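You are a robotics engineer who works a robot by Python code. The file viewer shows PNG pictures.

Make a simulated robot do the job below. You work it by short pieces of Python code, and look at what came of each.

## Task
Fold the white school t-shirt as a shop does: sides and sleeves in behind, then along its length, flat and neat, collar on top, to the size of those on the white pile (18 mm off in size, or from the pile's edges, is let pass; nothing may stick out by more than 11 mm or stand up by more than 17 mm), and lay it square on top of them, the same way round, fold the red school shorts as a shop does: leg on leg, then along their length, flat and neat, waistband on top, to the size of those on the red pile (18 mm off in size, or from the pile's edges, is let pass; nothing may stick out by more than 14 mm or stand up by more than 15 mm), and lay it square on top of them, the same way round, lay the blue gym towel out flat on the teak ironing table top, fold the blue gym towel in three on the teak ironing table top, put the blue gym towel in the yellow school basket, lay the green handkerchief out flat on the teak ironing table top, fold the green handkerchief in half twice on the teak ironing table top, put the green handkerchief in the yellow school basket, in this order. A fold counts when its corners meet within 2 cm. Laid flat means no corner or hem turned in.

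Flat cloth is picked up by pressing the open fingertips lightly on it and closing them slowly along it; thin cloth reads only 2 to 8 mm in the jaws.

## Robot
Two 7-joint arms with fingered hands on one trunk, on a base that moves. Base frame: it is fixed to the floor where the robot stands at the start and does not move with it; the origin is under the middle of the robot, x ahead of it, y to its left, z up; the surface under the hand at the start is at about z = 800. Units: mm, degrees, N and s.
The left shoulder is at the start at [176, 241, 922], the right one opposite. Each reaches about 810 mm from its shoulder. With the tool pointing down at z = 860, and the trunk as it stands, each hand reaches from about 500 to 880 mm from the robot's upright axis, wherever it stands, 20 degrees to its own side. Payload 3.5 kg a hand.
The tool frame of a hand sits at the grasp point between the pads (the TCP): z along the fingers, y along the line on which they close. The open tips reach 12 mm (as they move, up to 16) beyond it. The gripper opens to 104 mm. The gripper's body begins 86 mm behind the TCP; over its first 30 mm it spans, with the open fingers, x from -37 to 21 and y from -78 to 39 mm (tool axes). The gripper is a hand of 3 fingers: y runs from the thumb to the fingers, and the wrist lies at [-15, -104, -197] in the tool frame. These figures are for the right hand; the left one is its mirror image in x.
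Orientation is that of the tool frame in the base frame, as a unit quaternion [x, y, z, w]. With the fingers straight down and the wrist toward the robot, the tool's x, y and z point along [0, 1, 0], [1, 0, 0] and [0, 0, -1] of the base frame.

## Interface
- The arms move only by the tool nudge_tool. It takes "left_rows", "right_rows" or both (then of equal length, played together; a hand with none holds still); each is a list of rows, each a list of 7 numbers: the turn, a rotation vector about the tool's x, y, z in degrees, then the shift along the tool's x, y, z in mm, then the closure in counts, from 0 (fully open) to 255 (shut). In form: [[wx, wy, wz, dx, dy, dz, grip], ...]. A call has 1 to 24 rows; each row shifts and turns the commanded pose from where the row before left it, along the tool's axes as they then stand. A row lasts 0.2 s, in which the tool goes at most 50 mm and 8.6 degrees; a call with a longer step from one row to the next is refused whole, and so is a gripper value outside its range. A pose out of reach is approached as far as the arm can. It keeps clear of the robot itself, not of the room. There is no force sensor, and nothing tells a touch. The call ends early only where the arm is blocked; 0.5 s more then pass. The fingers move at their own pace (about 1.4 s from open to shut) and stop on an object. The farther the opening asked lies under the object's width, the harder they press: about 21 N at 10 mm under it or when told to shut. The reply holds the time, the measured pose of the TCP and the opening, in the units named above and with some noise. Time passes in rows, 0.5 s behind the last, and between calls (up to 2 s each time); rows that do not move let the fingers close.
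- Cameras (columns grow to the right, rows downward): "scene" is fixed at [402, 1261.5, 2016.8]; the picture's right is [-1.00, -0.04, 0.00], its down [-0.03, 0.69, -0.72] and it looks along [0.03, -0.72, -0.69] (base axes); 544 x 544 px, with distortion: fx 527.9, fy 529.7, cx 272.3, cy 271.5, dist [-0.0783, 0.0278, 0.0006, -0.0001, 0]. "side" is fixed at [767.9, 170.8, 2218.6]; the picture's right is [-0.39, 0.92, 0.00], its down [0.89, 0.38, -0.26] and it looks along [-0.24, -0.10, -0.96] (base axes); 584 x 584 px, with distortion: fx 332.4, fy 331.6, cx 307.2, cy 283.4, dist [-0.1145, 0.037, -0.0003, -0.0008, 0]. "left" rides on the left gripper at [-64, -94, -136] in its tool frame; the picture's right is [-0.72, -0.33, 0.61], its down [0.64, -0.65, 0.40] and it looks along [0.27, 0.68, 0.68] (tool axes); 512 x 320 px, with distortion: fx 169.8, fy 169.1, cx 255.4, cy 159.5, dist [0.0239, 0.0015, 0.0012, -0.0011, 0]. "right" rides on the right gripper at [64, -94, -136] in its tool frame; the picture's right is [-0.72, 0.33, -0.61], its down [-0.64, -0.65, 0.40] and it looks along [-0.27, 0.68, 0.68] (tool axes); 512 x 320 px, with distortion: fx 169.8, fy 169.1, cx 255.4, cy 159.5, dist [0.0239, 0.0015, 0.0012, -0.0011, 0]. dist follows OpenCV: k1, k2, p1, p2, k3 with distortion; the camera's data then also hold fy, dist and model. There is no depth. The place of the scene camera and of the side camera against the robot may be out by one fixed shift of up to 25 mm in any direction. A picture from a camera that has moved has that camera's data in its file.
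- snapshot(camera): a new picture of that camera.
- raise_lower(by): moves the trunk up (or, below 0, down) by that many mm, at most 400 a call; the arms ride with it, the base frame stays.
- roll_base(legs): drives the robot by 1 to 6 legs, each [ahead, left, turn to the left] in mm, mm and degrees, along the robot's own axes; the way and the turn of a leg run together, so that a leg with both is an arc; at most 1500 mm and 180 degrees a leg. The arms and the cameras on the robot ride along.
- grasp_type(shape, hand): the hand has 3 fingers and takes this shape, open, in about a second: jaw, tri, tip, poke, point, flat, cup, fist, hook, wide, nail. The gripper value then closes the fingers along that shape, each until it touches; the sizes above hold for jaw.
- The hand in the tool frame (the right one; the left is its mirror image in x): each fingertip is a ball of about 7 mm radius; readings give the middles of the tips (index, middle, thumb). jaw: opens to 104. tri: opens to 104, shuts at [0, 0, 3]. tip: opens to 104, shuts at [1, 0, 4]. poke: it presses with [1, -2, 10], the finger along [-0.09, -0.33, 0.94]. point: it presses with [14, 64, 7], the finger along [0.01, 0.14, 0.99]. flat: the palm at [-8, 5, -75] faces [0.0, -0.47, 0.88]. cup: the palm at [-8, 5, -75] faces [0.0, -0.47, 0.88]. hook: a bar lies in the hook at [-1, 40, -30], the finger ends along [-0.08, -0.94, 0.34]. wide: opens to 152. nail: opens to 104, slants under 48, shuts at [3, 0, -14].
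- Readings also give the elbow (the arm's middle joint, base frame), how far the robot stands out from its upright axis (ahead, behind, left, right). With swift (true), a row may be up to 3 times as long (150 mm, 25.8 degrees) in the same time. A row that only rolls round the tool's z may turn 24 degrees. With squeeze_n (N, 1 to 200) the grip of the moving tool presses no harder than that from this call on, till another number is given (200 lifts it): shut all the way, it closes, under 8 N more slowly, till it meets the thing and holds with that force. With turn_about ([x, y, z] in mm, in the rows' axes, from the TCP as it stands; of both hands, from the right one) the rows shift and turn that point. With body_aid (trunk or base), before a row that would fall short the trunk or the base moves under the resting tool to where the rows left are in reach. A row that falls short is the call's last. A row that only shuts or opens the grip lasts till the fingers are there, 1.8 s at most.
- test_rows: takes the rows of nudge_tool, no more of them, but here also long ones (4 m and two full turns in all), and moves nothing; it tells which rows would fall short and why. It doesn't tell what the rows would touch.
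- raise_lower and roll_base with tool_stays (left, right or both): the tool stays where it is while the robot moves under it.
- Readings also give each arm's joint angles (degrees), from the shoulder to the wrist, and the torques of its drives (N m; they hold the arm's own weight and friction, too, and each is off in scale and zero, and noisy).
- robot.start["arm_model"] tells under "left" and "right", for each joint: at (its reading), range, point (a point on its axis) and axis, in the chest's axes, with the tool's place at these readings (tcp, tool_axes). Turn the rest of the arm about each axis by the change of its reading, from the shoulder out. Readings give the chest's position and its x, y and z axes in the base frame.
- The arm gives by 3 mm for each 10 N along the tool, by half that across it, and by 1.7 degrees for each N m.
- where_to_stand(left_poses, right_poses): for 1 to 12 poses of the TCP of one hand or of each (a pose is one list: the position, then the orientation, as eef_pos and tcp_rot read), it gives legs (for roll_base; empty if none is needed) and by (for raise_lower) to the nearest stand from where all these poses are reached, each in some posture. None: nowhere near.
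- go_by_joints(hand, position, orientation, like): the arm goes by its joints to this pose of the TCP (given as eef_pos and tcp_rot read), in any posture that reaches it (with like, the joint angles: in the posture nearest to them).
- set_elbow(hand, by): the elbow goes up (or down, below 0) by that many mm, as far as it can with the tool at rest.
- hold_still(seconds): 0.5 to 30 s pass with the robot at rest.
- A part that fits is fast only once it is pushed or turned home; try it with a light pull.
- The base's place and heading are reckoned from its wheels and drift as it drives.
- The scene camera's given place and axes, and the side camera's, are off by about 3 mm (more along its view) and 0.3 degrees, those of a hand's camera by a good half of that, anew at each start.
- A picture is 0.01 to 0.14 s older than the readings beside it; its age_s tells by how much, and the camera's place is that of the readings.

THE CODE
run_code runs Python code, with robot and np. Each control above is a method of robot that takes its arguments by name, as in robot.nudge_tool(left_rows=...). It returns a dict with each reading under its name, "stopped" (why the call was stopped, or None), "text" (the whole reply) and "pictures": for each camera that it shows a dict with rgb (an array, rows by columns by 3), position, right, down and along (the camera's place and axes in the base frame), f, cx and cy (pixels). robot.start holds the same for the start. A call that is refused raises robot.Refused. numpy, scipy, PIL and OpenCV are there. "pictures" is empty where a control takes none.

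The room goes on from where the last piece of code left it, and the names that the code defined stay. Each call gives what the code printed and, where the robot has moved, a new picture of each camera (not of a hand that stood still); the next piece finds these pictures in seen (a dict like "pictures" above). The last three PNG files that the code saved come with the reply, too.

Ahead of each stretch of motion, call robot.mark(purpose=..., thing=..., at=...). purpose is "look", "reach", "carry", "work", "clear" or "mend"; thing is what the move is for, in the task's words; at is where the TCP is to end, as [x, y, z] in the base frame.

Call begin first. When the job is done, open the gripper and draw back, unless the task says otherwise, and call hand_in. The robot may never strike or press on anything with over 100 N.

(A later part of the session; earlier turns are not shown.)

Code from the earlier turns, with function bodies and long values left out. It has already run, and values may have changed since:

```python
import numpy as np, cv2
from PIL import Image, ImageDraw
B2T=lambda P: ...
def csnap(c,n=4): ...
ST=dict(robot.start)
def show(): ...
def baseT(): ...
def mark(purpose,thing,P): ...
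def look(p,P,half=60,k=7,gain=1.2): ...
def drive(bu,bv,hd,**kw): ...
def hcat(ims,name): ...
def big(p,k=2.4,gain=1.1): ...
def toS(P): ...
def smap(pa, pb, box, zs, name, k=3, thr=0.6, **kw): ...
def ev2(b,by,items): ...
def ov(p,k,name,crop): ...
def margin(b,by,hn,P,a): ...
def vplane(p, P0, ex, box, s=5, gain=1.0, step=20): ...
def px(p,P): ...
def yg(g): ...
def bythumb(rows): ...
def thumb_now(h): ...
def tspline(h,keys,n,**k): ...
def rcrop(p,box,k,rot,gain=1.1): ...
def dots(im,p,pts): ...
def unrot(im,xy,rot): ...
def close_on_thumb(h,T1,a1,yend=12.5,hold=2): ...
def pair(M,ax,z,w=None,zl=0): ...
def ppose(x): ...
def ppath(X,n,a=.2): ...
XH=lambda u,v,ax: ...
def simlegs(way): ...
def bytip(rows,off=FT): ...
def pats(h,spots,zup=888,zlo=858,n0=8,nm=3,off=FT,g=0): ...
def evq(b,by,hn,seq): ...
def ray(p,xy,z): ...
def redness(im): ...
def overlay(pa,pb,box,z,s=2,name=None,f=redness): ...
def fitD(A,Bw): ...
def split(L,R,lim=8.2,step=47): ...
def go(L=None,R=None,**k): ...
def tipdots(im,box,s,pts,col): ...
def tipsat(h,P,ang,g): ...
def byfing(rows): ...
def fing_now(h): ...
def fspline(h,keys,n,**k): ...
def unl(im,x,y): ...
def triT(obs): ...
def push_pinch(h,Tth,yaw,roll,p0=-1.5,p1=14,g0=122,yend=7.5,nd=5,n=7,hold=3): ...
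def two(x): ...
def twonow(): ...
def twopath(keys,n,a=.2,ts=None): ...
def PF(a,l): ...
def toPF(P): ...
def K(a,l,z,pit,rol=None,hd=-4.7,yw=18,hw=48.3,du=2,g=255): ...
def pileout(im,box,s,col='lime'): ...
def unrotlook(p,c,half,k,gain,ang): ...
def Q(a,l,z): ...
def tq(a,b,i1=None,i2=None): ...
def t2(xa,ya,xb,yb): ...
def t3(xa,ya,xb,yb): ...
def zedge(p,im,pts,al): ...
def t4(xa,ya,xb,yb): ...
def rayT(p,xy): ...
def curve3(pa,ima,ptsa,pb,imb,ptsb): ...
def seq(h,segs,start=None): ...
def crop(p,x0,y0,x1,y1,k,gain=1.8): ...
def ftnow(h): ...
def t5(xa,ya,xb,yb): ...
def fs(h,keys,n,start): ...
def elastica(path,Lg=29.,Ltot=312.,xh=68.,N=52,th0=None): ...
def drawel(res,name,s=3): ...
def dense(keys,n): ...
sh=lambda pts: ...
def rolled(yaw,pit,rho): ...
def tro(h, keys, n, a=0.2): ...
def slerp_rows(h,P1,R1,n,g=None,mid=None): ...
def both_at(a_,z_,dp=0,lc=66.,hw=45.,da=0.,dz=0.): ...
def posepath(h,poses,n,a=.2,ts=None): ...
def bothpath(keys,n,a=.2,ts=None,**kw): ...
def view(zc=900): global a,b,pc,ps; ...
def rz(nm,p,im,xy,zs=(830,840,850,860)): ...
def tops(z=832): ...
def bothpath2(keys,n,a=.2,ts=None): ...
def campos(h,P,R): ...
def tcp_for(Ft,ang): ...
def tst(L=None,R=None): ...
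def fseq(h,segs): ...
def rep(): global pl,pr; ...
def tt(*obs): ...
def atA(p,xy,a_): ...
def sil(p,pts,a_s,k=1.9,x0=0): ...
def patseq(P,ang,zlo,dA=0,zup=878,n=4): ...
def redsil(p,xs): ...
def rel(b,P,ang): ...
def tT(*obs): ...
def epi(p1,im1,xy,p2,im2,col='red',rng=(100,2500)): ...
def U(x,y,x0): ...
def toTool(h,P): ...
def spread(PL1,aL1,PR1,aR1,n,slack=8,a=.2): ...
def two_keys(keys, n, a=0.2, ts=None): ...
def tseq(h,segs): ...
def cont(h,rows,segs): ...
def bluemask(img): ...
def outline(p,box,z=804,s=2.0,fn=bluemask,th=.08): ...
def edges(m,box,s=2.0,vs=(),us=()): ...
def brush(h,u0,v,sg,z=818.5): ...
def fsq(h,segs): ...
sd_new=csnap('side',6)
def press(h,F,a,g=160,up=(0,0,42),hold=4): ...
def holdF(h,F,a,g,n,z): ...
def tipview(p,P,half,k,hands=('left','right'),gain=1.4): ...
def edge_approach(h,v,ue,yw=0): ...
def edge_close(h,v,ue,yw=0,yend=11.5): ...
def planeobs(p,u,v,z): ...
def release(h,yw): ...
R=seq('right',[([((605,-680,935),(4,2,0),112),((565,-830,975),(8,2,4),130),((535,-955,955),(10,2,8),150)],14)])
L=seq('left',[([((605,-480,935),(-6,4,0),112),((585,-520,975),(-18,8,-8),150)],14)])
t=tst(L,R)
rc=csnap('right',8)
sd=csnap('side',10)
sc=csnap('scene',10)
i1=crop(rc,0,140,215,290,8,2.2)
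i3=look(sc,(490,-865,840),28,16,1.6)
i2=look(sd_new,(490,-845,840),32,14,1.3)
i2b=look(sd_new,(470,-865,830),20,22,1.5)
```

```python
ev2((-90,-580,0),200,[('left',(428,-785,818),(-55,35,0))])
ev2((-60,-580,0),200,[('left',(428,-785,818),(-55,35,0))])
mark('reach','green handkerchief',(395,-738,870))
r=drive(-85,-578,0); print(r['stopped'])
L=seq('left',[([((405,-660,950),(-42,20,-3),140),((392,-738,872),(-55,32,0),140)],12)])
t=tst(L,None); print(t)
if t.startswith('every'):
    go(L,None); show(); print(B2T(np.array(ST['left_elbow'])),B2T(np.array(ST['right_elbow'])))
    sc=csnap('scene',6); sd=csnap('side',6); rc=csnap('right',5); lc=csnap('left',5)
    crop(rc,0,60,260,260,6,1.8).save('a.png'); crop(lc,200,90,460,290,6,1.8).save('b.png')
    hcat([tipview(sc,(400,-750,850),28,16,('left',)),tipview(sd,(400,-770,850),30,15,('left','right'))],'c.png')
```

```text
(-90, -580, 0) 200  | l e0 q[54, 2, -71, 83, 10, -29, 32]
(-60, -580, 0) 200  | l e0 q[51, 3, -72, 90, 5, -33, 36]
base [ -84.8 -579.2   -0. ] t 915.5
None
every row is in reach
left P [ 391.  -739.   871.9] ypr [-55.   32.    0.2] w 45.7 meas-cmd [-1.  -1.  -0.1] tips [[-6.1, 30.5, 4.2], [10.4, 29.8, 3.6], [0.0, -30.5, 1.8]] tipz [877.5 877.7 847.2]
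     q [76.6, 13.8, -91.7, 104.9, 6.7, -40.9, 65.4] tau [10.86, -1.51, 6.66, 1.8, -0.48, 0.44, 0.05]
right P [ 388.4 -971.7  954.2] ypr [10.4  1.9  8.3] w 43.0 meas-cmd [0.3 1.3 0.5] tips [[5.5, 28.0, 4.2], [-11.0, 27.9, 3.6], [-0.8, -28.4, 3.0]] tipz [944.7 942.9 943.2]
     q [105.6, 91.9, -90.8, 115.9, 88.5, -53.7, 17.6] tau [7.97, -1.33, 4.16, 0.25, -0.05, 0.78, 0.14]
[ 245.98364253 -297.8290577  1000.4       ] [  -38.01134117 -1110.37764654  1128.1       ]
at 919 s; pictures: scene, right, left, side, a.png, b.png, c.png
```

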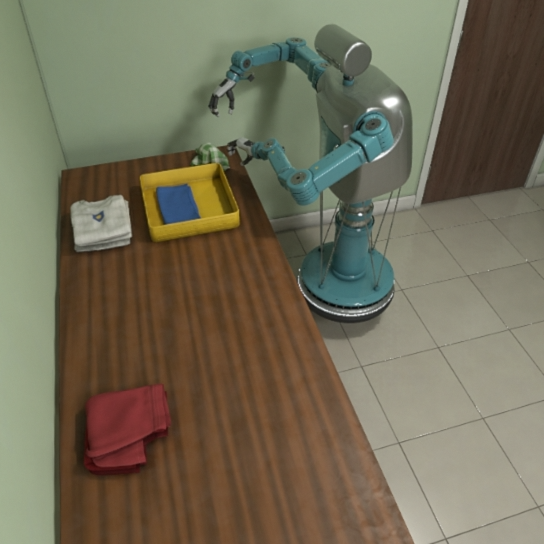

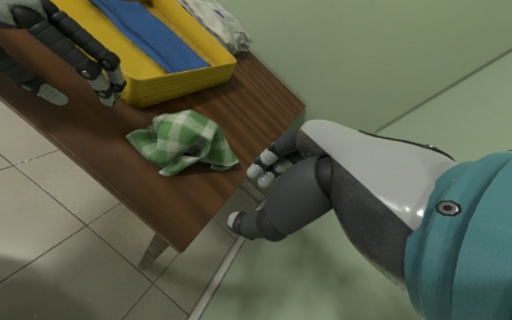

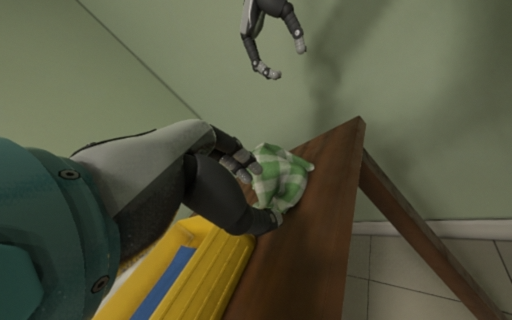

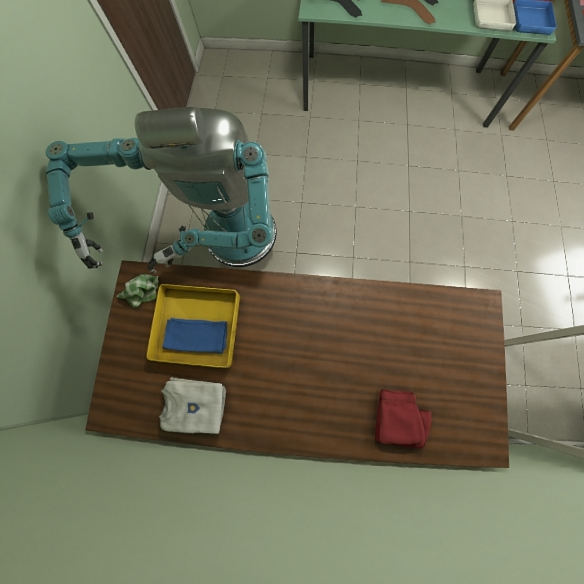

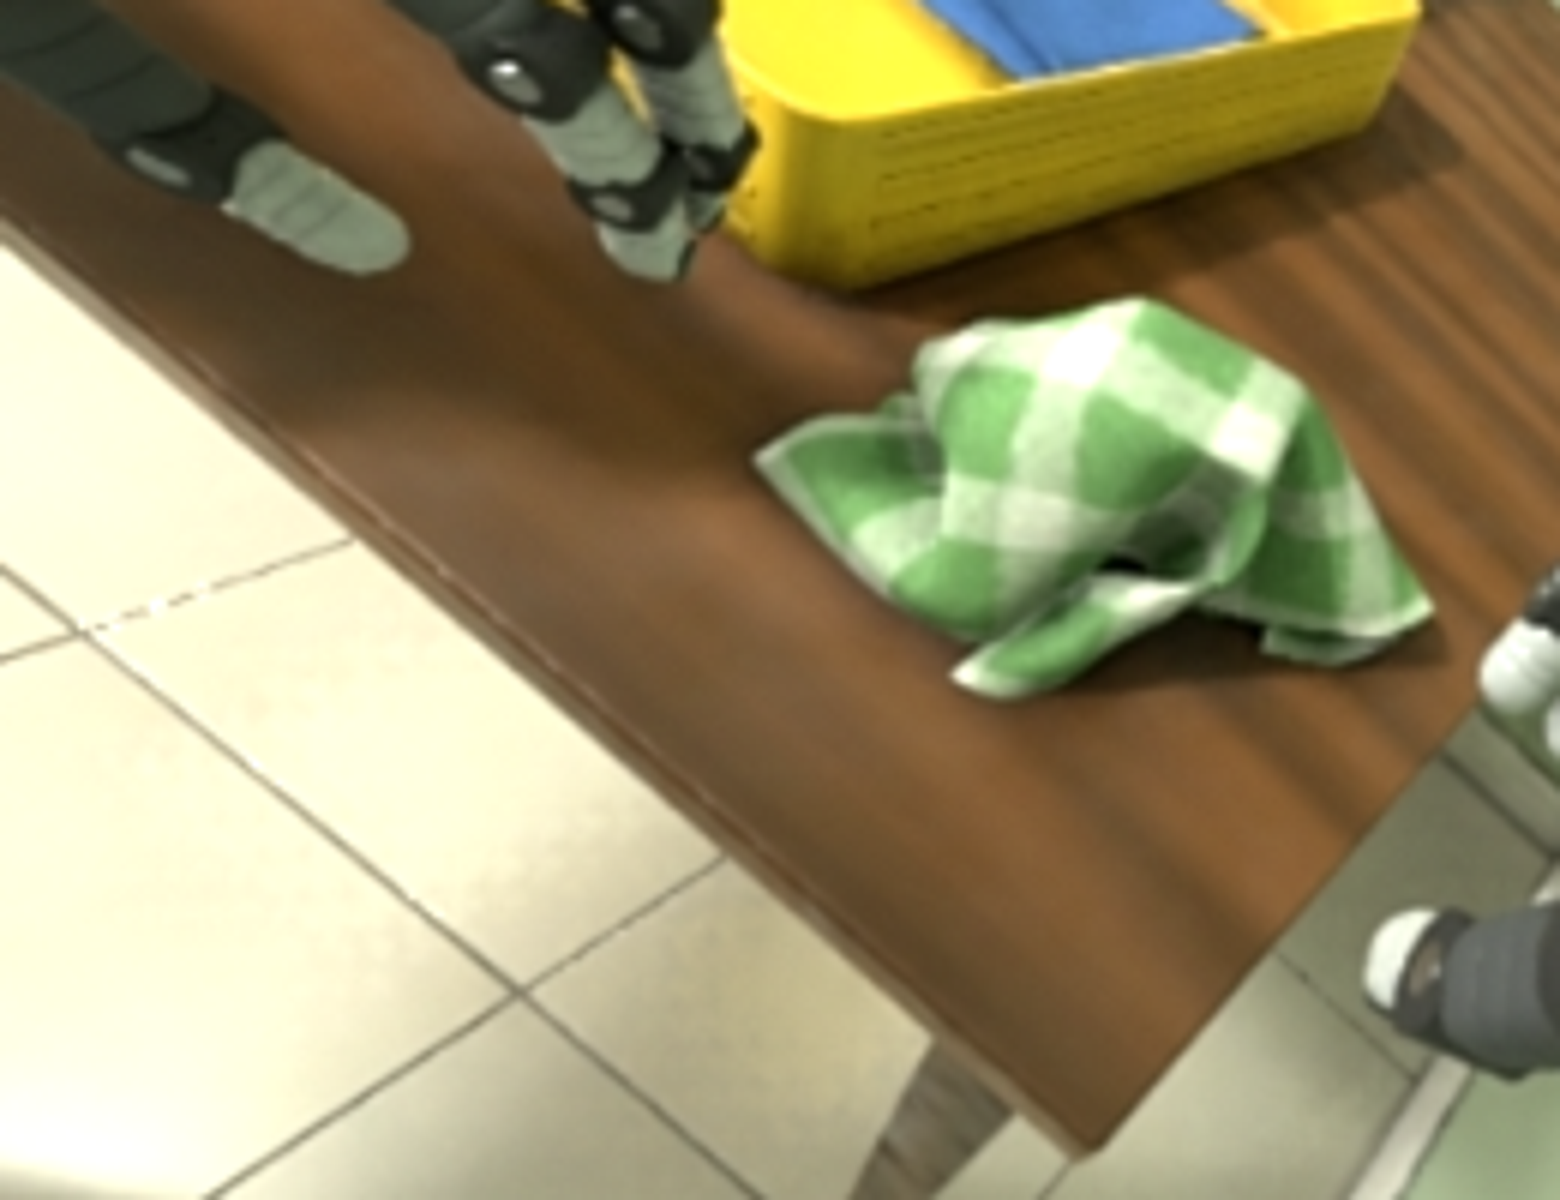

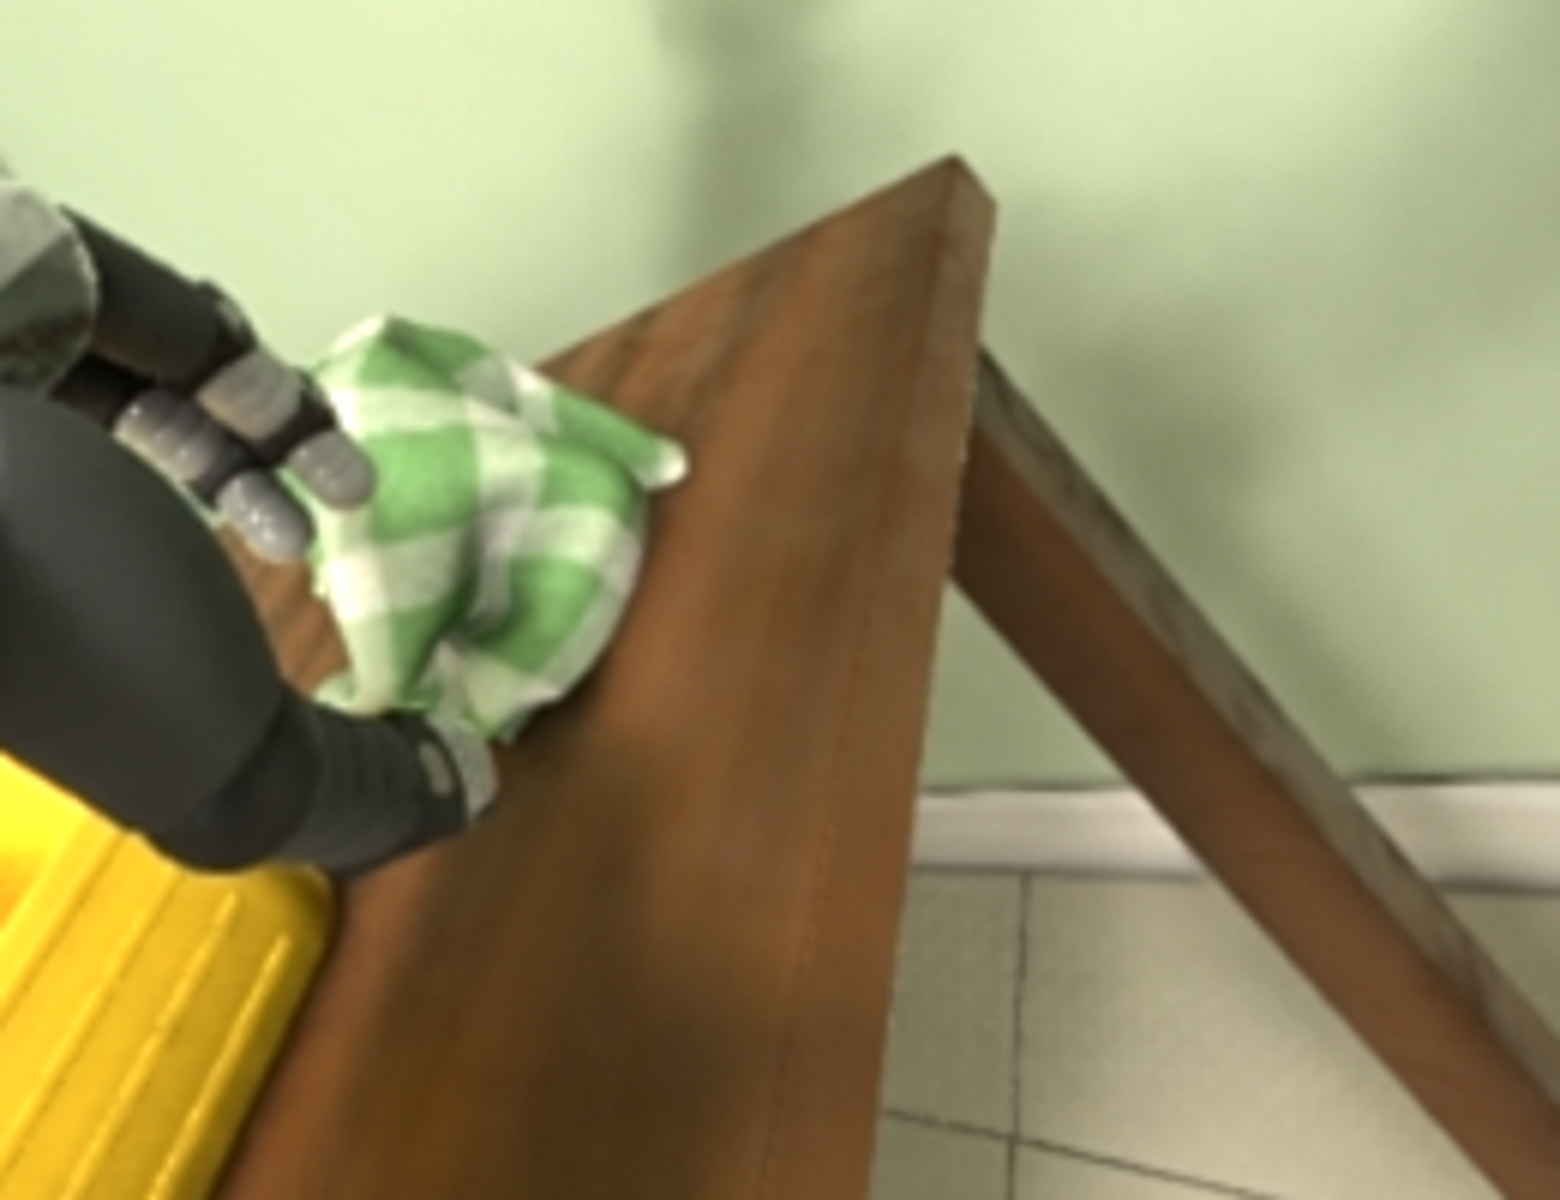

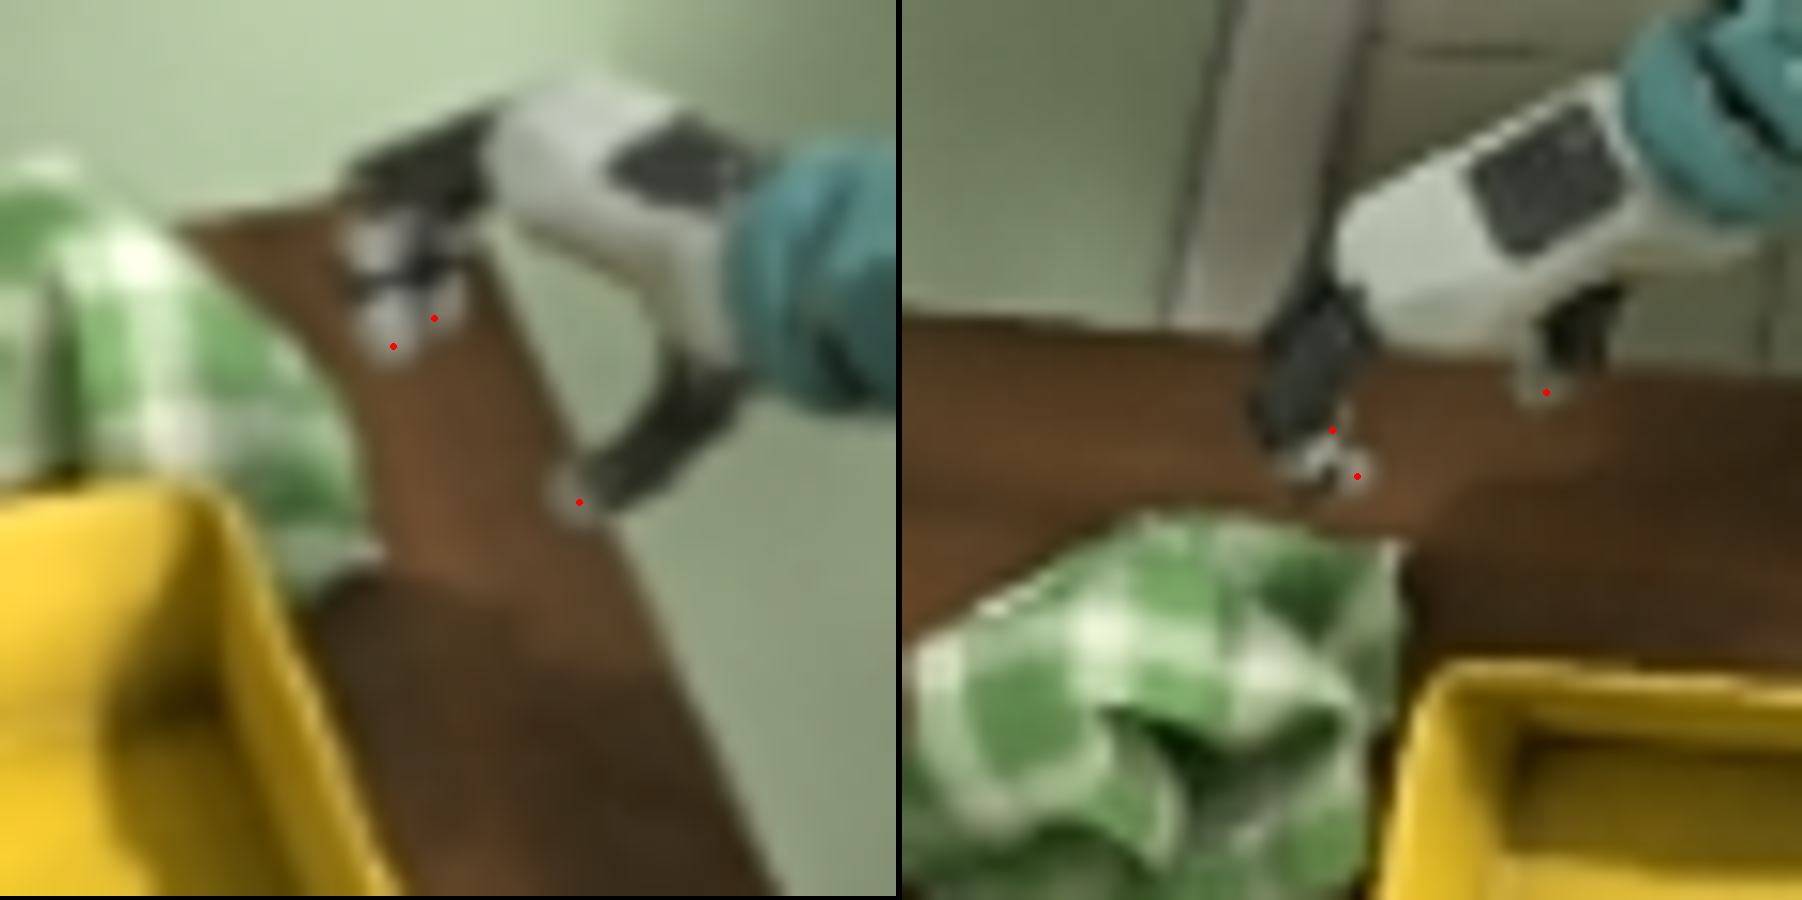

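```python
ir=crop(rc,0,60,260,260,6,1.8); il=crop(lc,200,90,460,290,6,1.8)
isc=look(sc,(400,-750,850),28,16); isd=look(sd,(400,-770,850),30,15)
print('C3 hands',tT((rc,ir,753,460),(lc,il,557,697)))
print('C3 fixed',tT((sc,isc,385,553),(sd,isd,1408-902,542)))
print('C3 r+sc',tT((rc,ir,753,460),(sc,isc,385,553)))
print('C1',tT((rc,ir,952,678),(lc,il,685,475)))
print('white sq near hem',tT((rc,ir,885,535),(lc,il,580,535)))
print('hem there',tT((rc,ir,865,580),(lc,il,643,545)))
print('white sq up',tT((rc,ir,965,505),(lc,il,500,540)))
ir2=crop(rc,115,105,185,175,12,1.9); il2=crop(lc,250,160,320,230,12,1.9)
for xy,col in (((126,384),'red'),((270,300),'yellow'),((420,310),'cyan'),((330,420),'magenta')):
    epi(rc,ir2,xy,lc,il2,col); d=ImageDraw.Draw(ir2); d.ellipse([xy[0]-4,xy[1]-4,xy[0]+4,xy[1]+4],fill=col)
hcat([ir2,il2],'a.png')
```

```text
C3 hands ([414.9, -773.1, 809.2], [2.4, 2.4])
C3 fixed ([416.2, -771.4, 814.2], [1.1, 1.1])
C3 r+sc ([414.3, -775.9, 810.2], [2.1, 2.1])
C1 ([409.3, -852.0, 801.0], [2.6, 2.6])
white sq near hem ([417.6, -815.0, 819.3], [1.4, 1.4])
hem there ([409.0, -818.9, 808.1], [0.8, 0.8])
white sq up ([440.7, -817.9, 823.0], [4.0, 4.0])
at 919 s; pictures: a.png
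```

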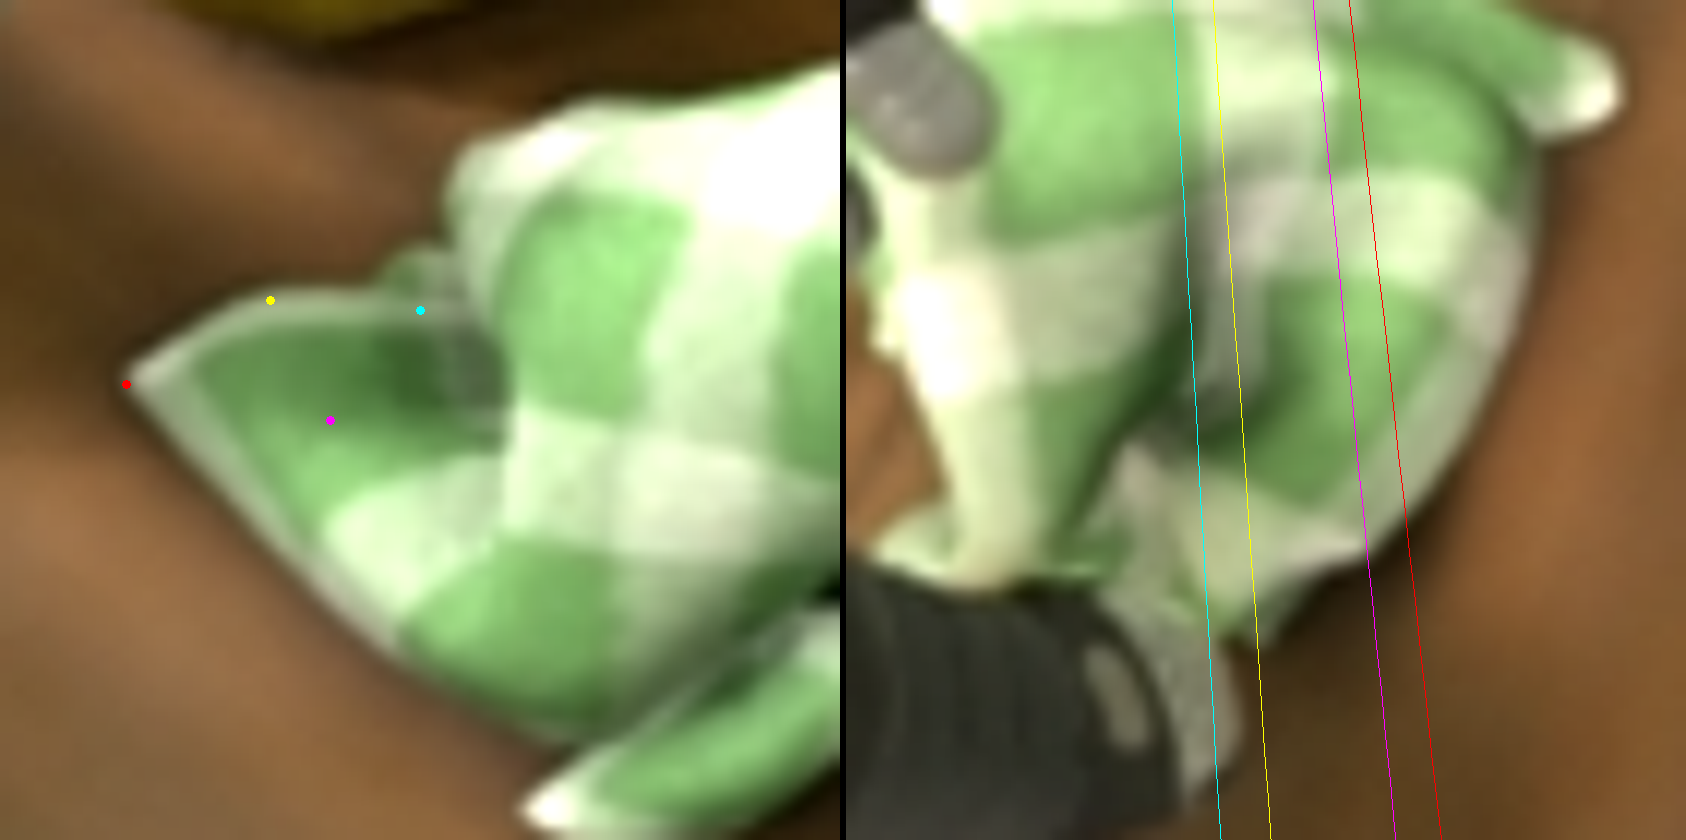

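```python
import inspect
show()
print(baseT())
```

```text
left P [ 391.  -739.   871.9] ypr [-55.   32.    0.2] w 45.7 meas-cmd [-1.  -1.  -0.1] tips [[-6.1, 30.5, 4.2], [10.4, 29.8, 3.6], [0.0, -30.5, 1.8]] tipz [877.5 877.7 847.2]
     q [76.6, 13.8, -91.7, 104.9, 6.7, -40.9, 65.4] tau [10.86, -1.51, 6.66, 1.8, -0.48, 0.44, 0.05]
right P [ 388.4 -971.7  954.2] ypr [10.4  1.9  8.3] w 43.0 meas-cmd [0.3 1.3 0.5] tips [[5.5, 28.0, 4.2], [-11.0, 27.9, 3.6], [-0.8, -28.4, 3.0]] tipz [944.7 942.9 943.2]
     q [105.6, 91.9, -90.8, 115.9, 88.5, -53.7, 17.6] tau [7.97, -1.33, 4.16, 0.25, -0.05, 0.78, 0.14]
(np.float64(-85.20923292489736), np.float64(-579.3070935005314), np.float64(-0.02157190935606046))
at 919 s; pictures: none, as the robot has not moved
```

```python
ps=csnap('scene',6); pd=csnap('side',6); pl=csnap('left',4); pr=csnap('right',4)
C3=np.array([415,-773,811.])
hcat([tipview(ps,(470,-840,830),45,9),tipview(pd,(470,-840,830),36,11)],'a.png')
big(pl,3,1.3).save('b.png'); big(pr,3,1.3).save('c.png')
```

```text
at 919 s; pictures: a.png, b.png, c.png
```

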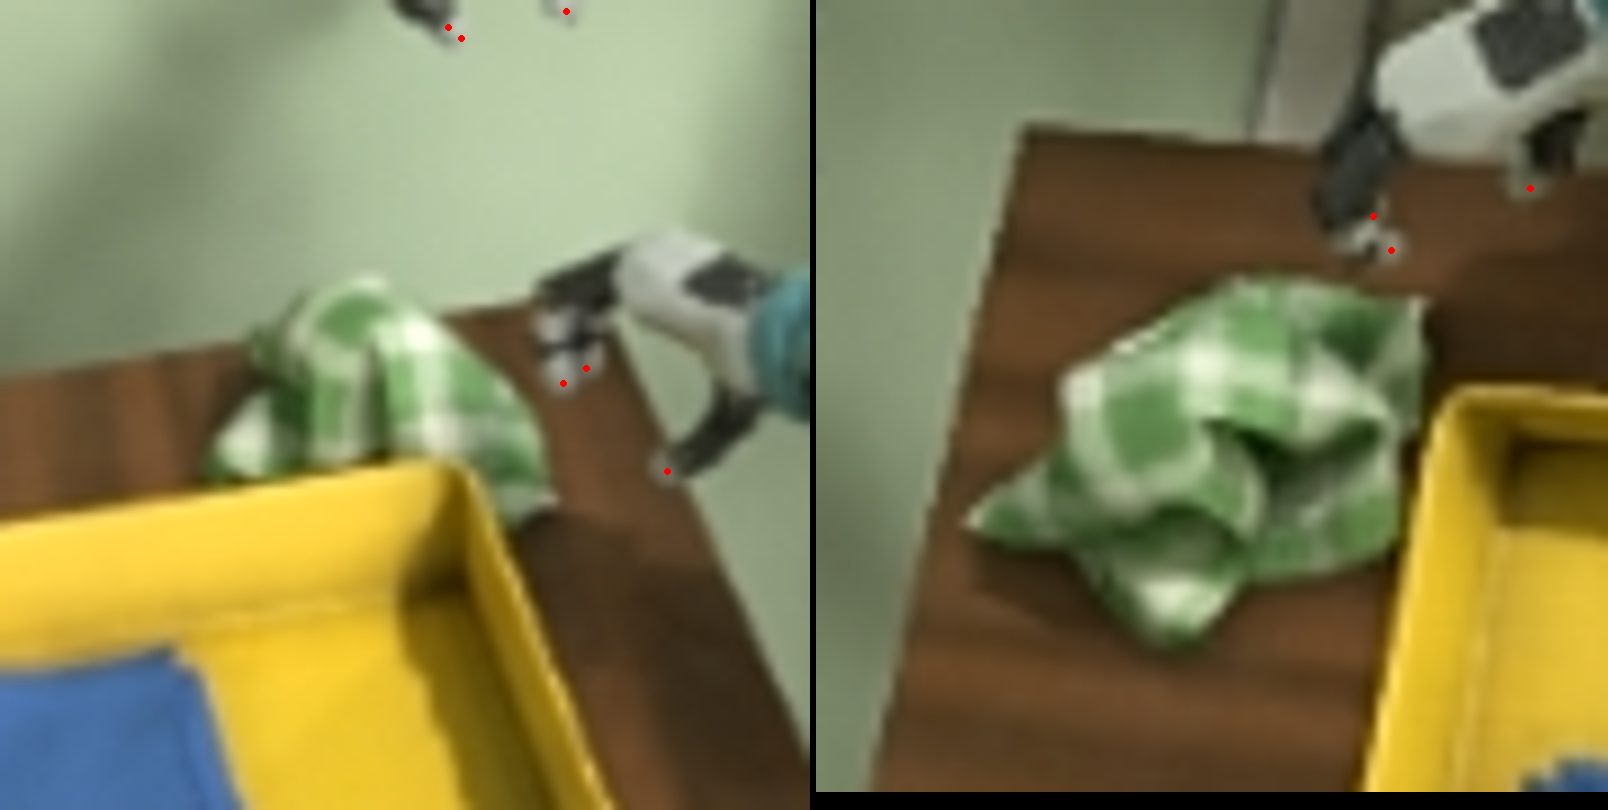

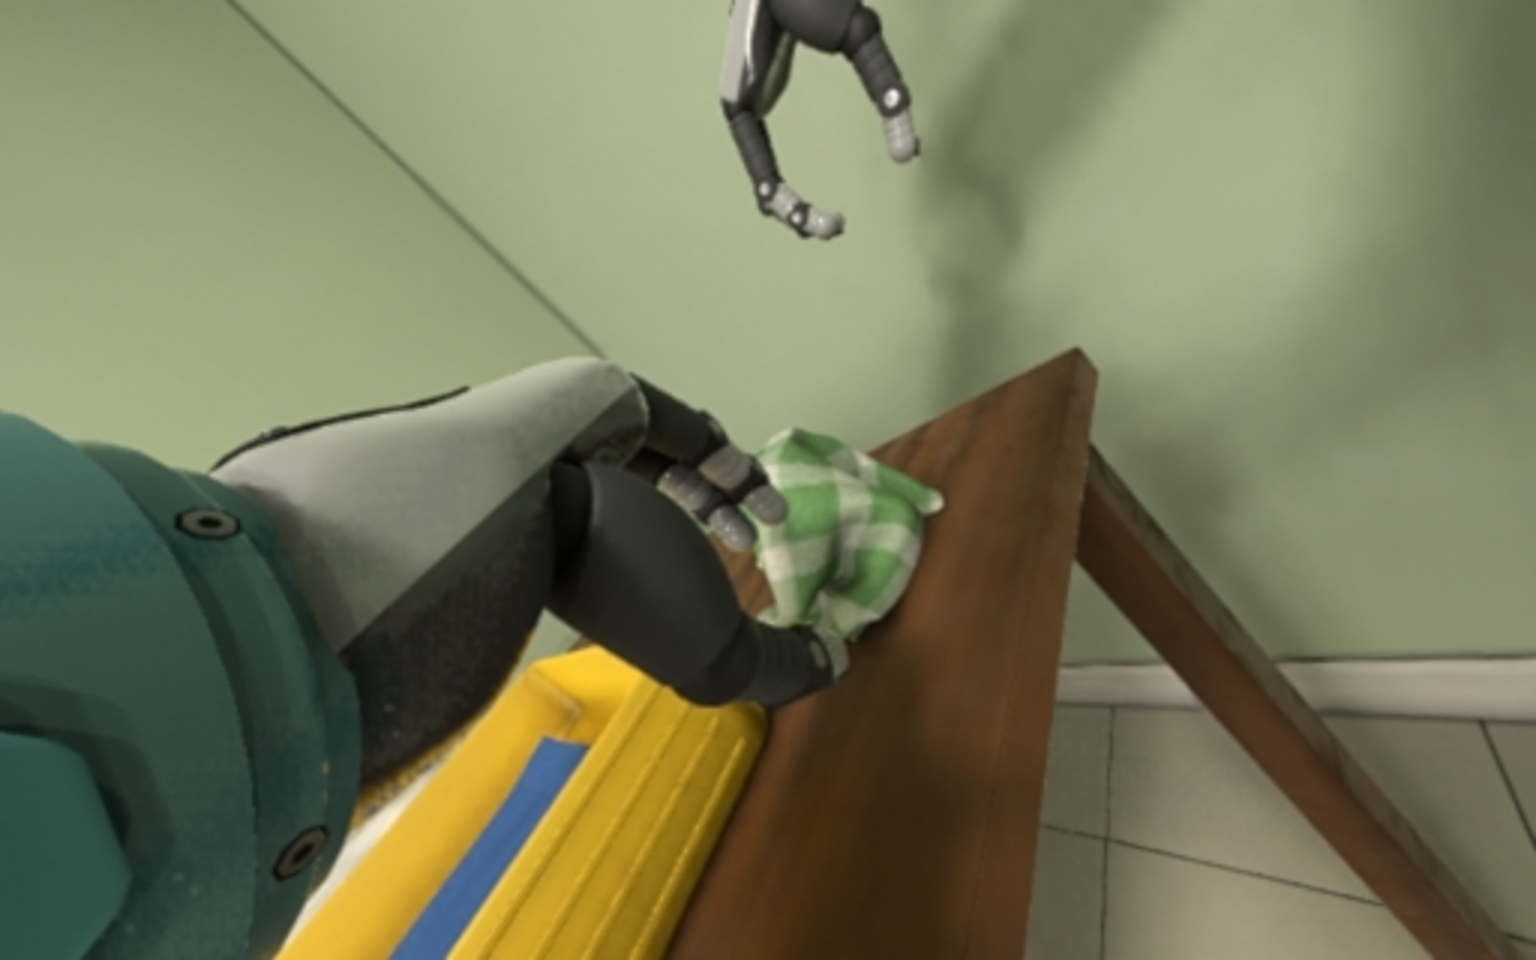

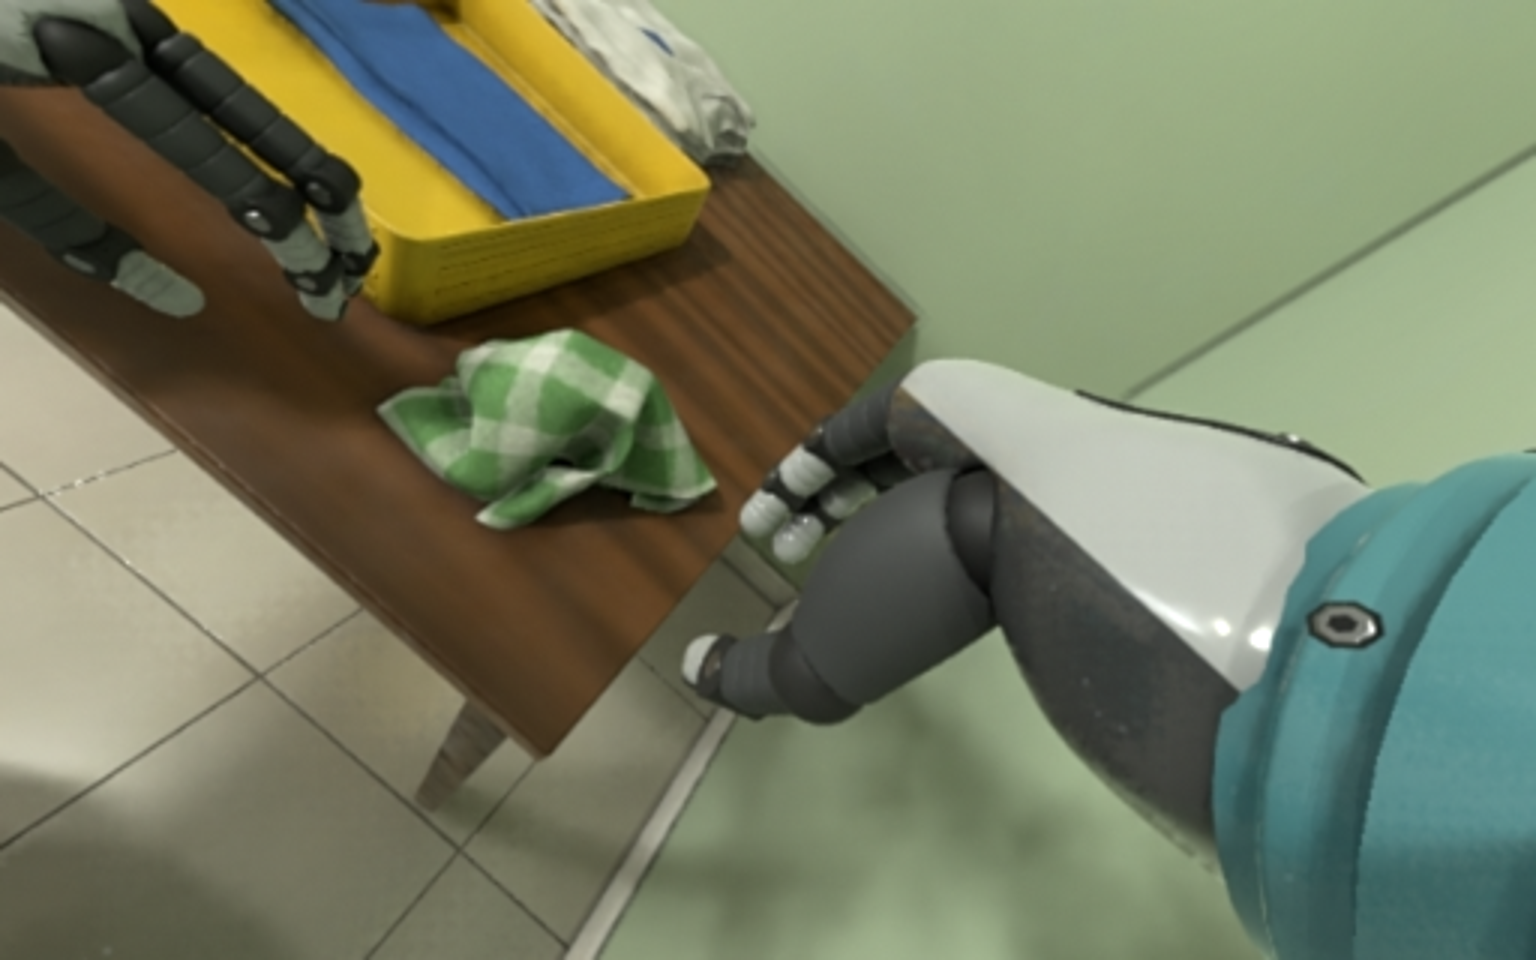

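```python
dg=np.array([np.cos(np.radians(-55)),np.sin(np.radians(-55)),0])
T1=np.array([415,-773,808.2])-dg*15
print(thumb_now('left'),T1)
L=tseq('left',[([(T1+[0,0,14]-dg*12,(-55,31,0),160),(T1,(-55,30,0),172)],7,.2)])
print(tst(L,None))
mark('reach','green handkerchief',L[-1][0])
go(L,None); show()
ps=csnap('scene',6); pd=csnap('side',6); pl=csnap('left',4); pr=csnap('right',4)
hcat([tipview(ps,(430,-790,820),30,12),tipview(pd,(430,-790,820),24,15)],'a.png')
hcat([look(pl,C3,45,9,1.5),look(pr,C3,45,9,1.5)],'b.png')
print(ST['left_elbow'])
```

```text
[ 377.77876835 -717.68997636  852.9694786 ] [ 406.39635345 -760.71271934  808.2       ]
every row is in reach
left P [ 416.3 -778.1  822.7] ypr [-55.   30.2   0.1] w 35.2 meas-cmd [-1.3 -1.4 -0.2] tips [[-6.3, 22.8, 3.8], [10.9, 24.3, 3.9], [-0.2, -22.8, 1.6]] tipz [823.9 824.6 802.8]
     q [74.4, 4.6, -93.8, 87.4, 5.5, -33.2, 65.5] tau [11.03, -2.08, 6.16, 1.68, -0.28, 0.37, 0.0]
right P [ 388.4 -971.7  954.3] ypr [10.4  1.9  8.3] w 43.0 meas-cmd [0.2 1.3 0.6] tips [[5.5, 28.0, 4.2], [-11.0, 27.9, 3.6], [-0.8, -28.4, 3.0]] tipz [944.8 943.  943.3]
     q [105.7, 92.0, -90.6, 115.9, 88.6, -54.0, 17.6] tau [7.76, -1.44, 4.23, 0.23, -0.04, 0.82, 0.13]
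[335.4, -252.1, 982.3]
at 921 s; pictures: scene, left, side, a.png, b.png
```

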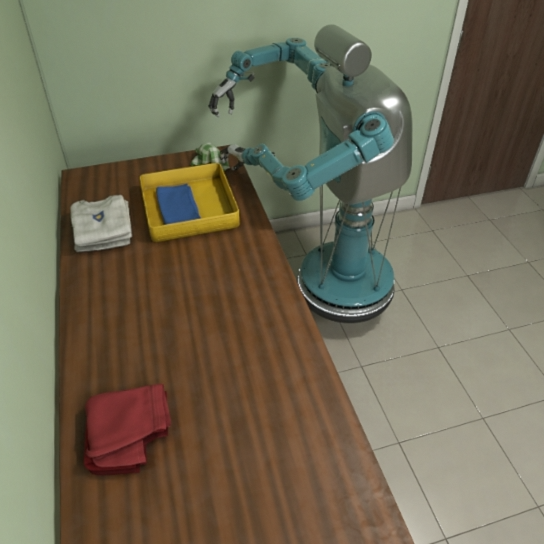

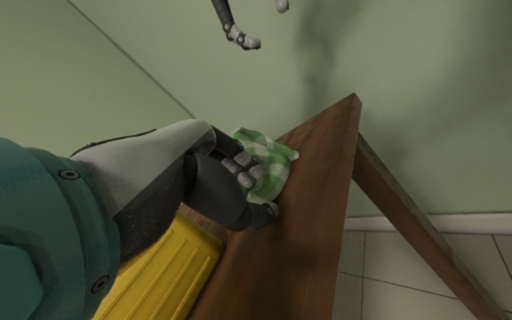

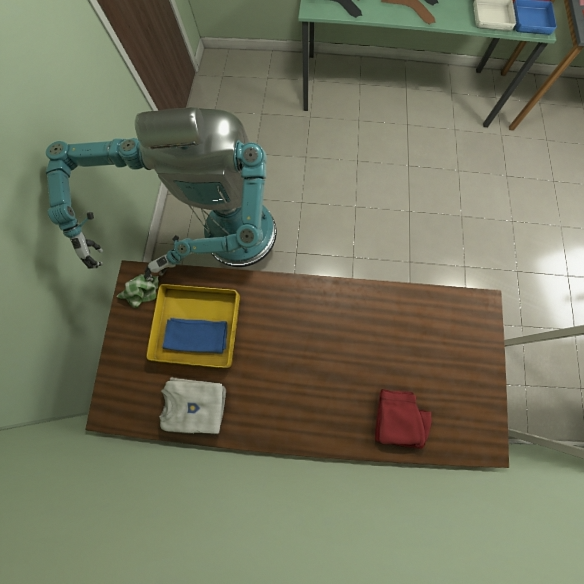

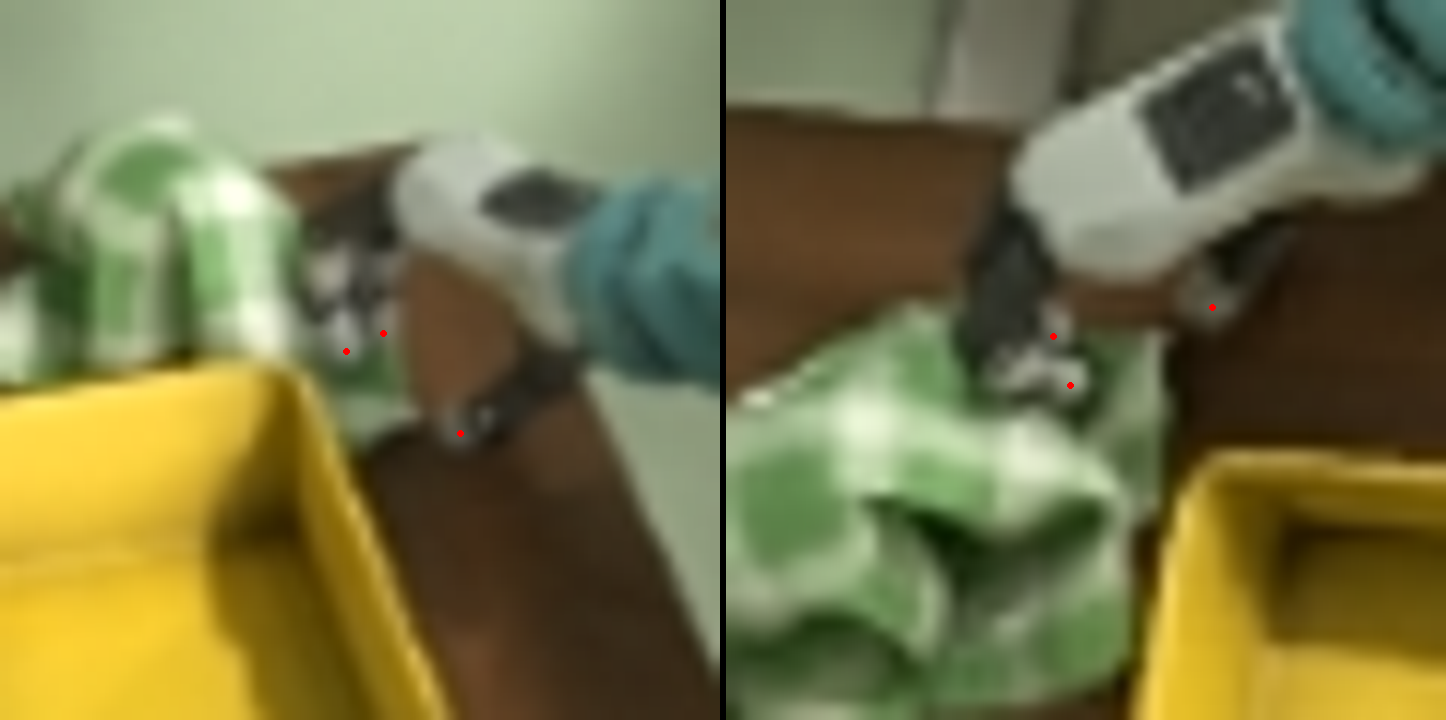

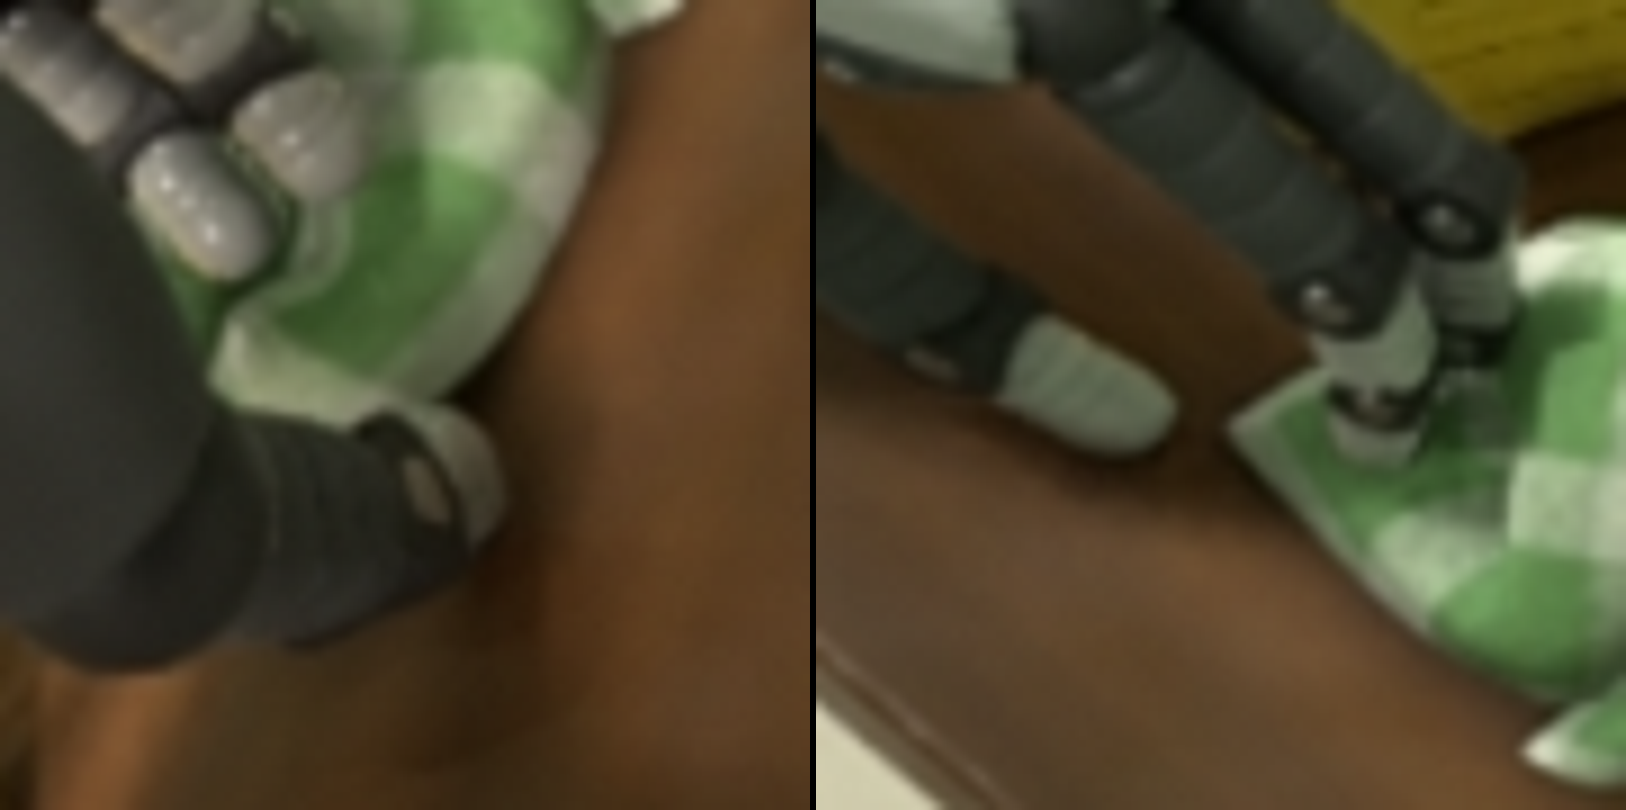

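```python
T2=np.array([415,-773,805.6])+dg*12+[1,1,0]
L=tseq('left',[([(T1+[0.5,0.5,-2.4]+dg*3,(-55,31,0),176),(T2,(-55,34,0),190)],7,.15)])
print(tst(L,None))
mark('reach','green handkerchief',L[-1][0])
go(L,None); show()
ps=csnap('scene',6); pd=csnap('side',6); pl=csnap('left',4); pr=csnap('right',4)
hcat([tipview(ps,(430,-790,820),30,12),tipview(pd,(430,-790,820),24,15)],'a.png')
hcat([look(pl,C3+dg*15,45,9,1.5),look(pr,C3+dg*15,45,9,1.5)],'b.png')
```

```text
every row is in reach
left P [ 430.7 -794.8  819.9] ypr [-55.1  33.8  -0.1] w 22.7 meas-cmd [-1.  -0.4  0.3] tips [[-5.9, 15.9, 2.5], [11.3, 19.9, 3.2], [-0.1, -17.1, 2.5]] tipz [819.7 821.3 801.3]
     q [70.9, 1.7, -90.9, 80.8, -0.1, -28.2, 66.2] tau [10.68, -3.19, 6.16, 2.57, -0.38, 0.35, 0.13]
right P [ 388.4 -971.7  954.3] ypr [10.4  1.9  8.3] w 43.0 meas-cmd [0.3 1.3 0.6] tips [[5.5, 28.0, 4.2], [-11.0, 27.9, 3.6], [-0.8, -28.4, 3.0]] tipz [944.8 943.  943.3]
     q [105.7, 92.0, -90.6, 116.0, 88.7, -54.0, 17.6] tau [7.89, -1.28, 4.17, 0.19, -0.03, 0.8, 0.14]
at 923 s; pictures: scene, left, side, a.png, b.png
```

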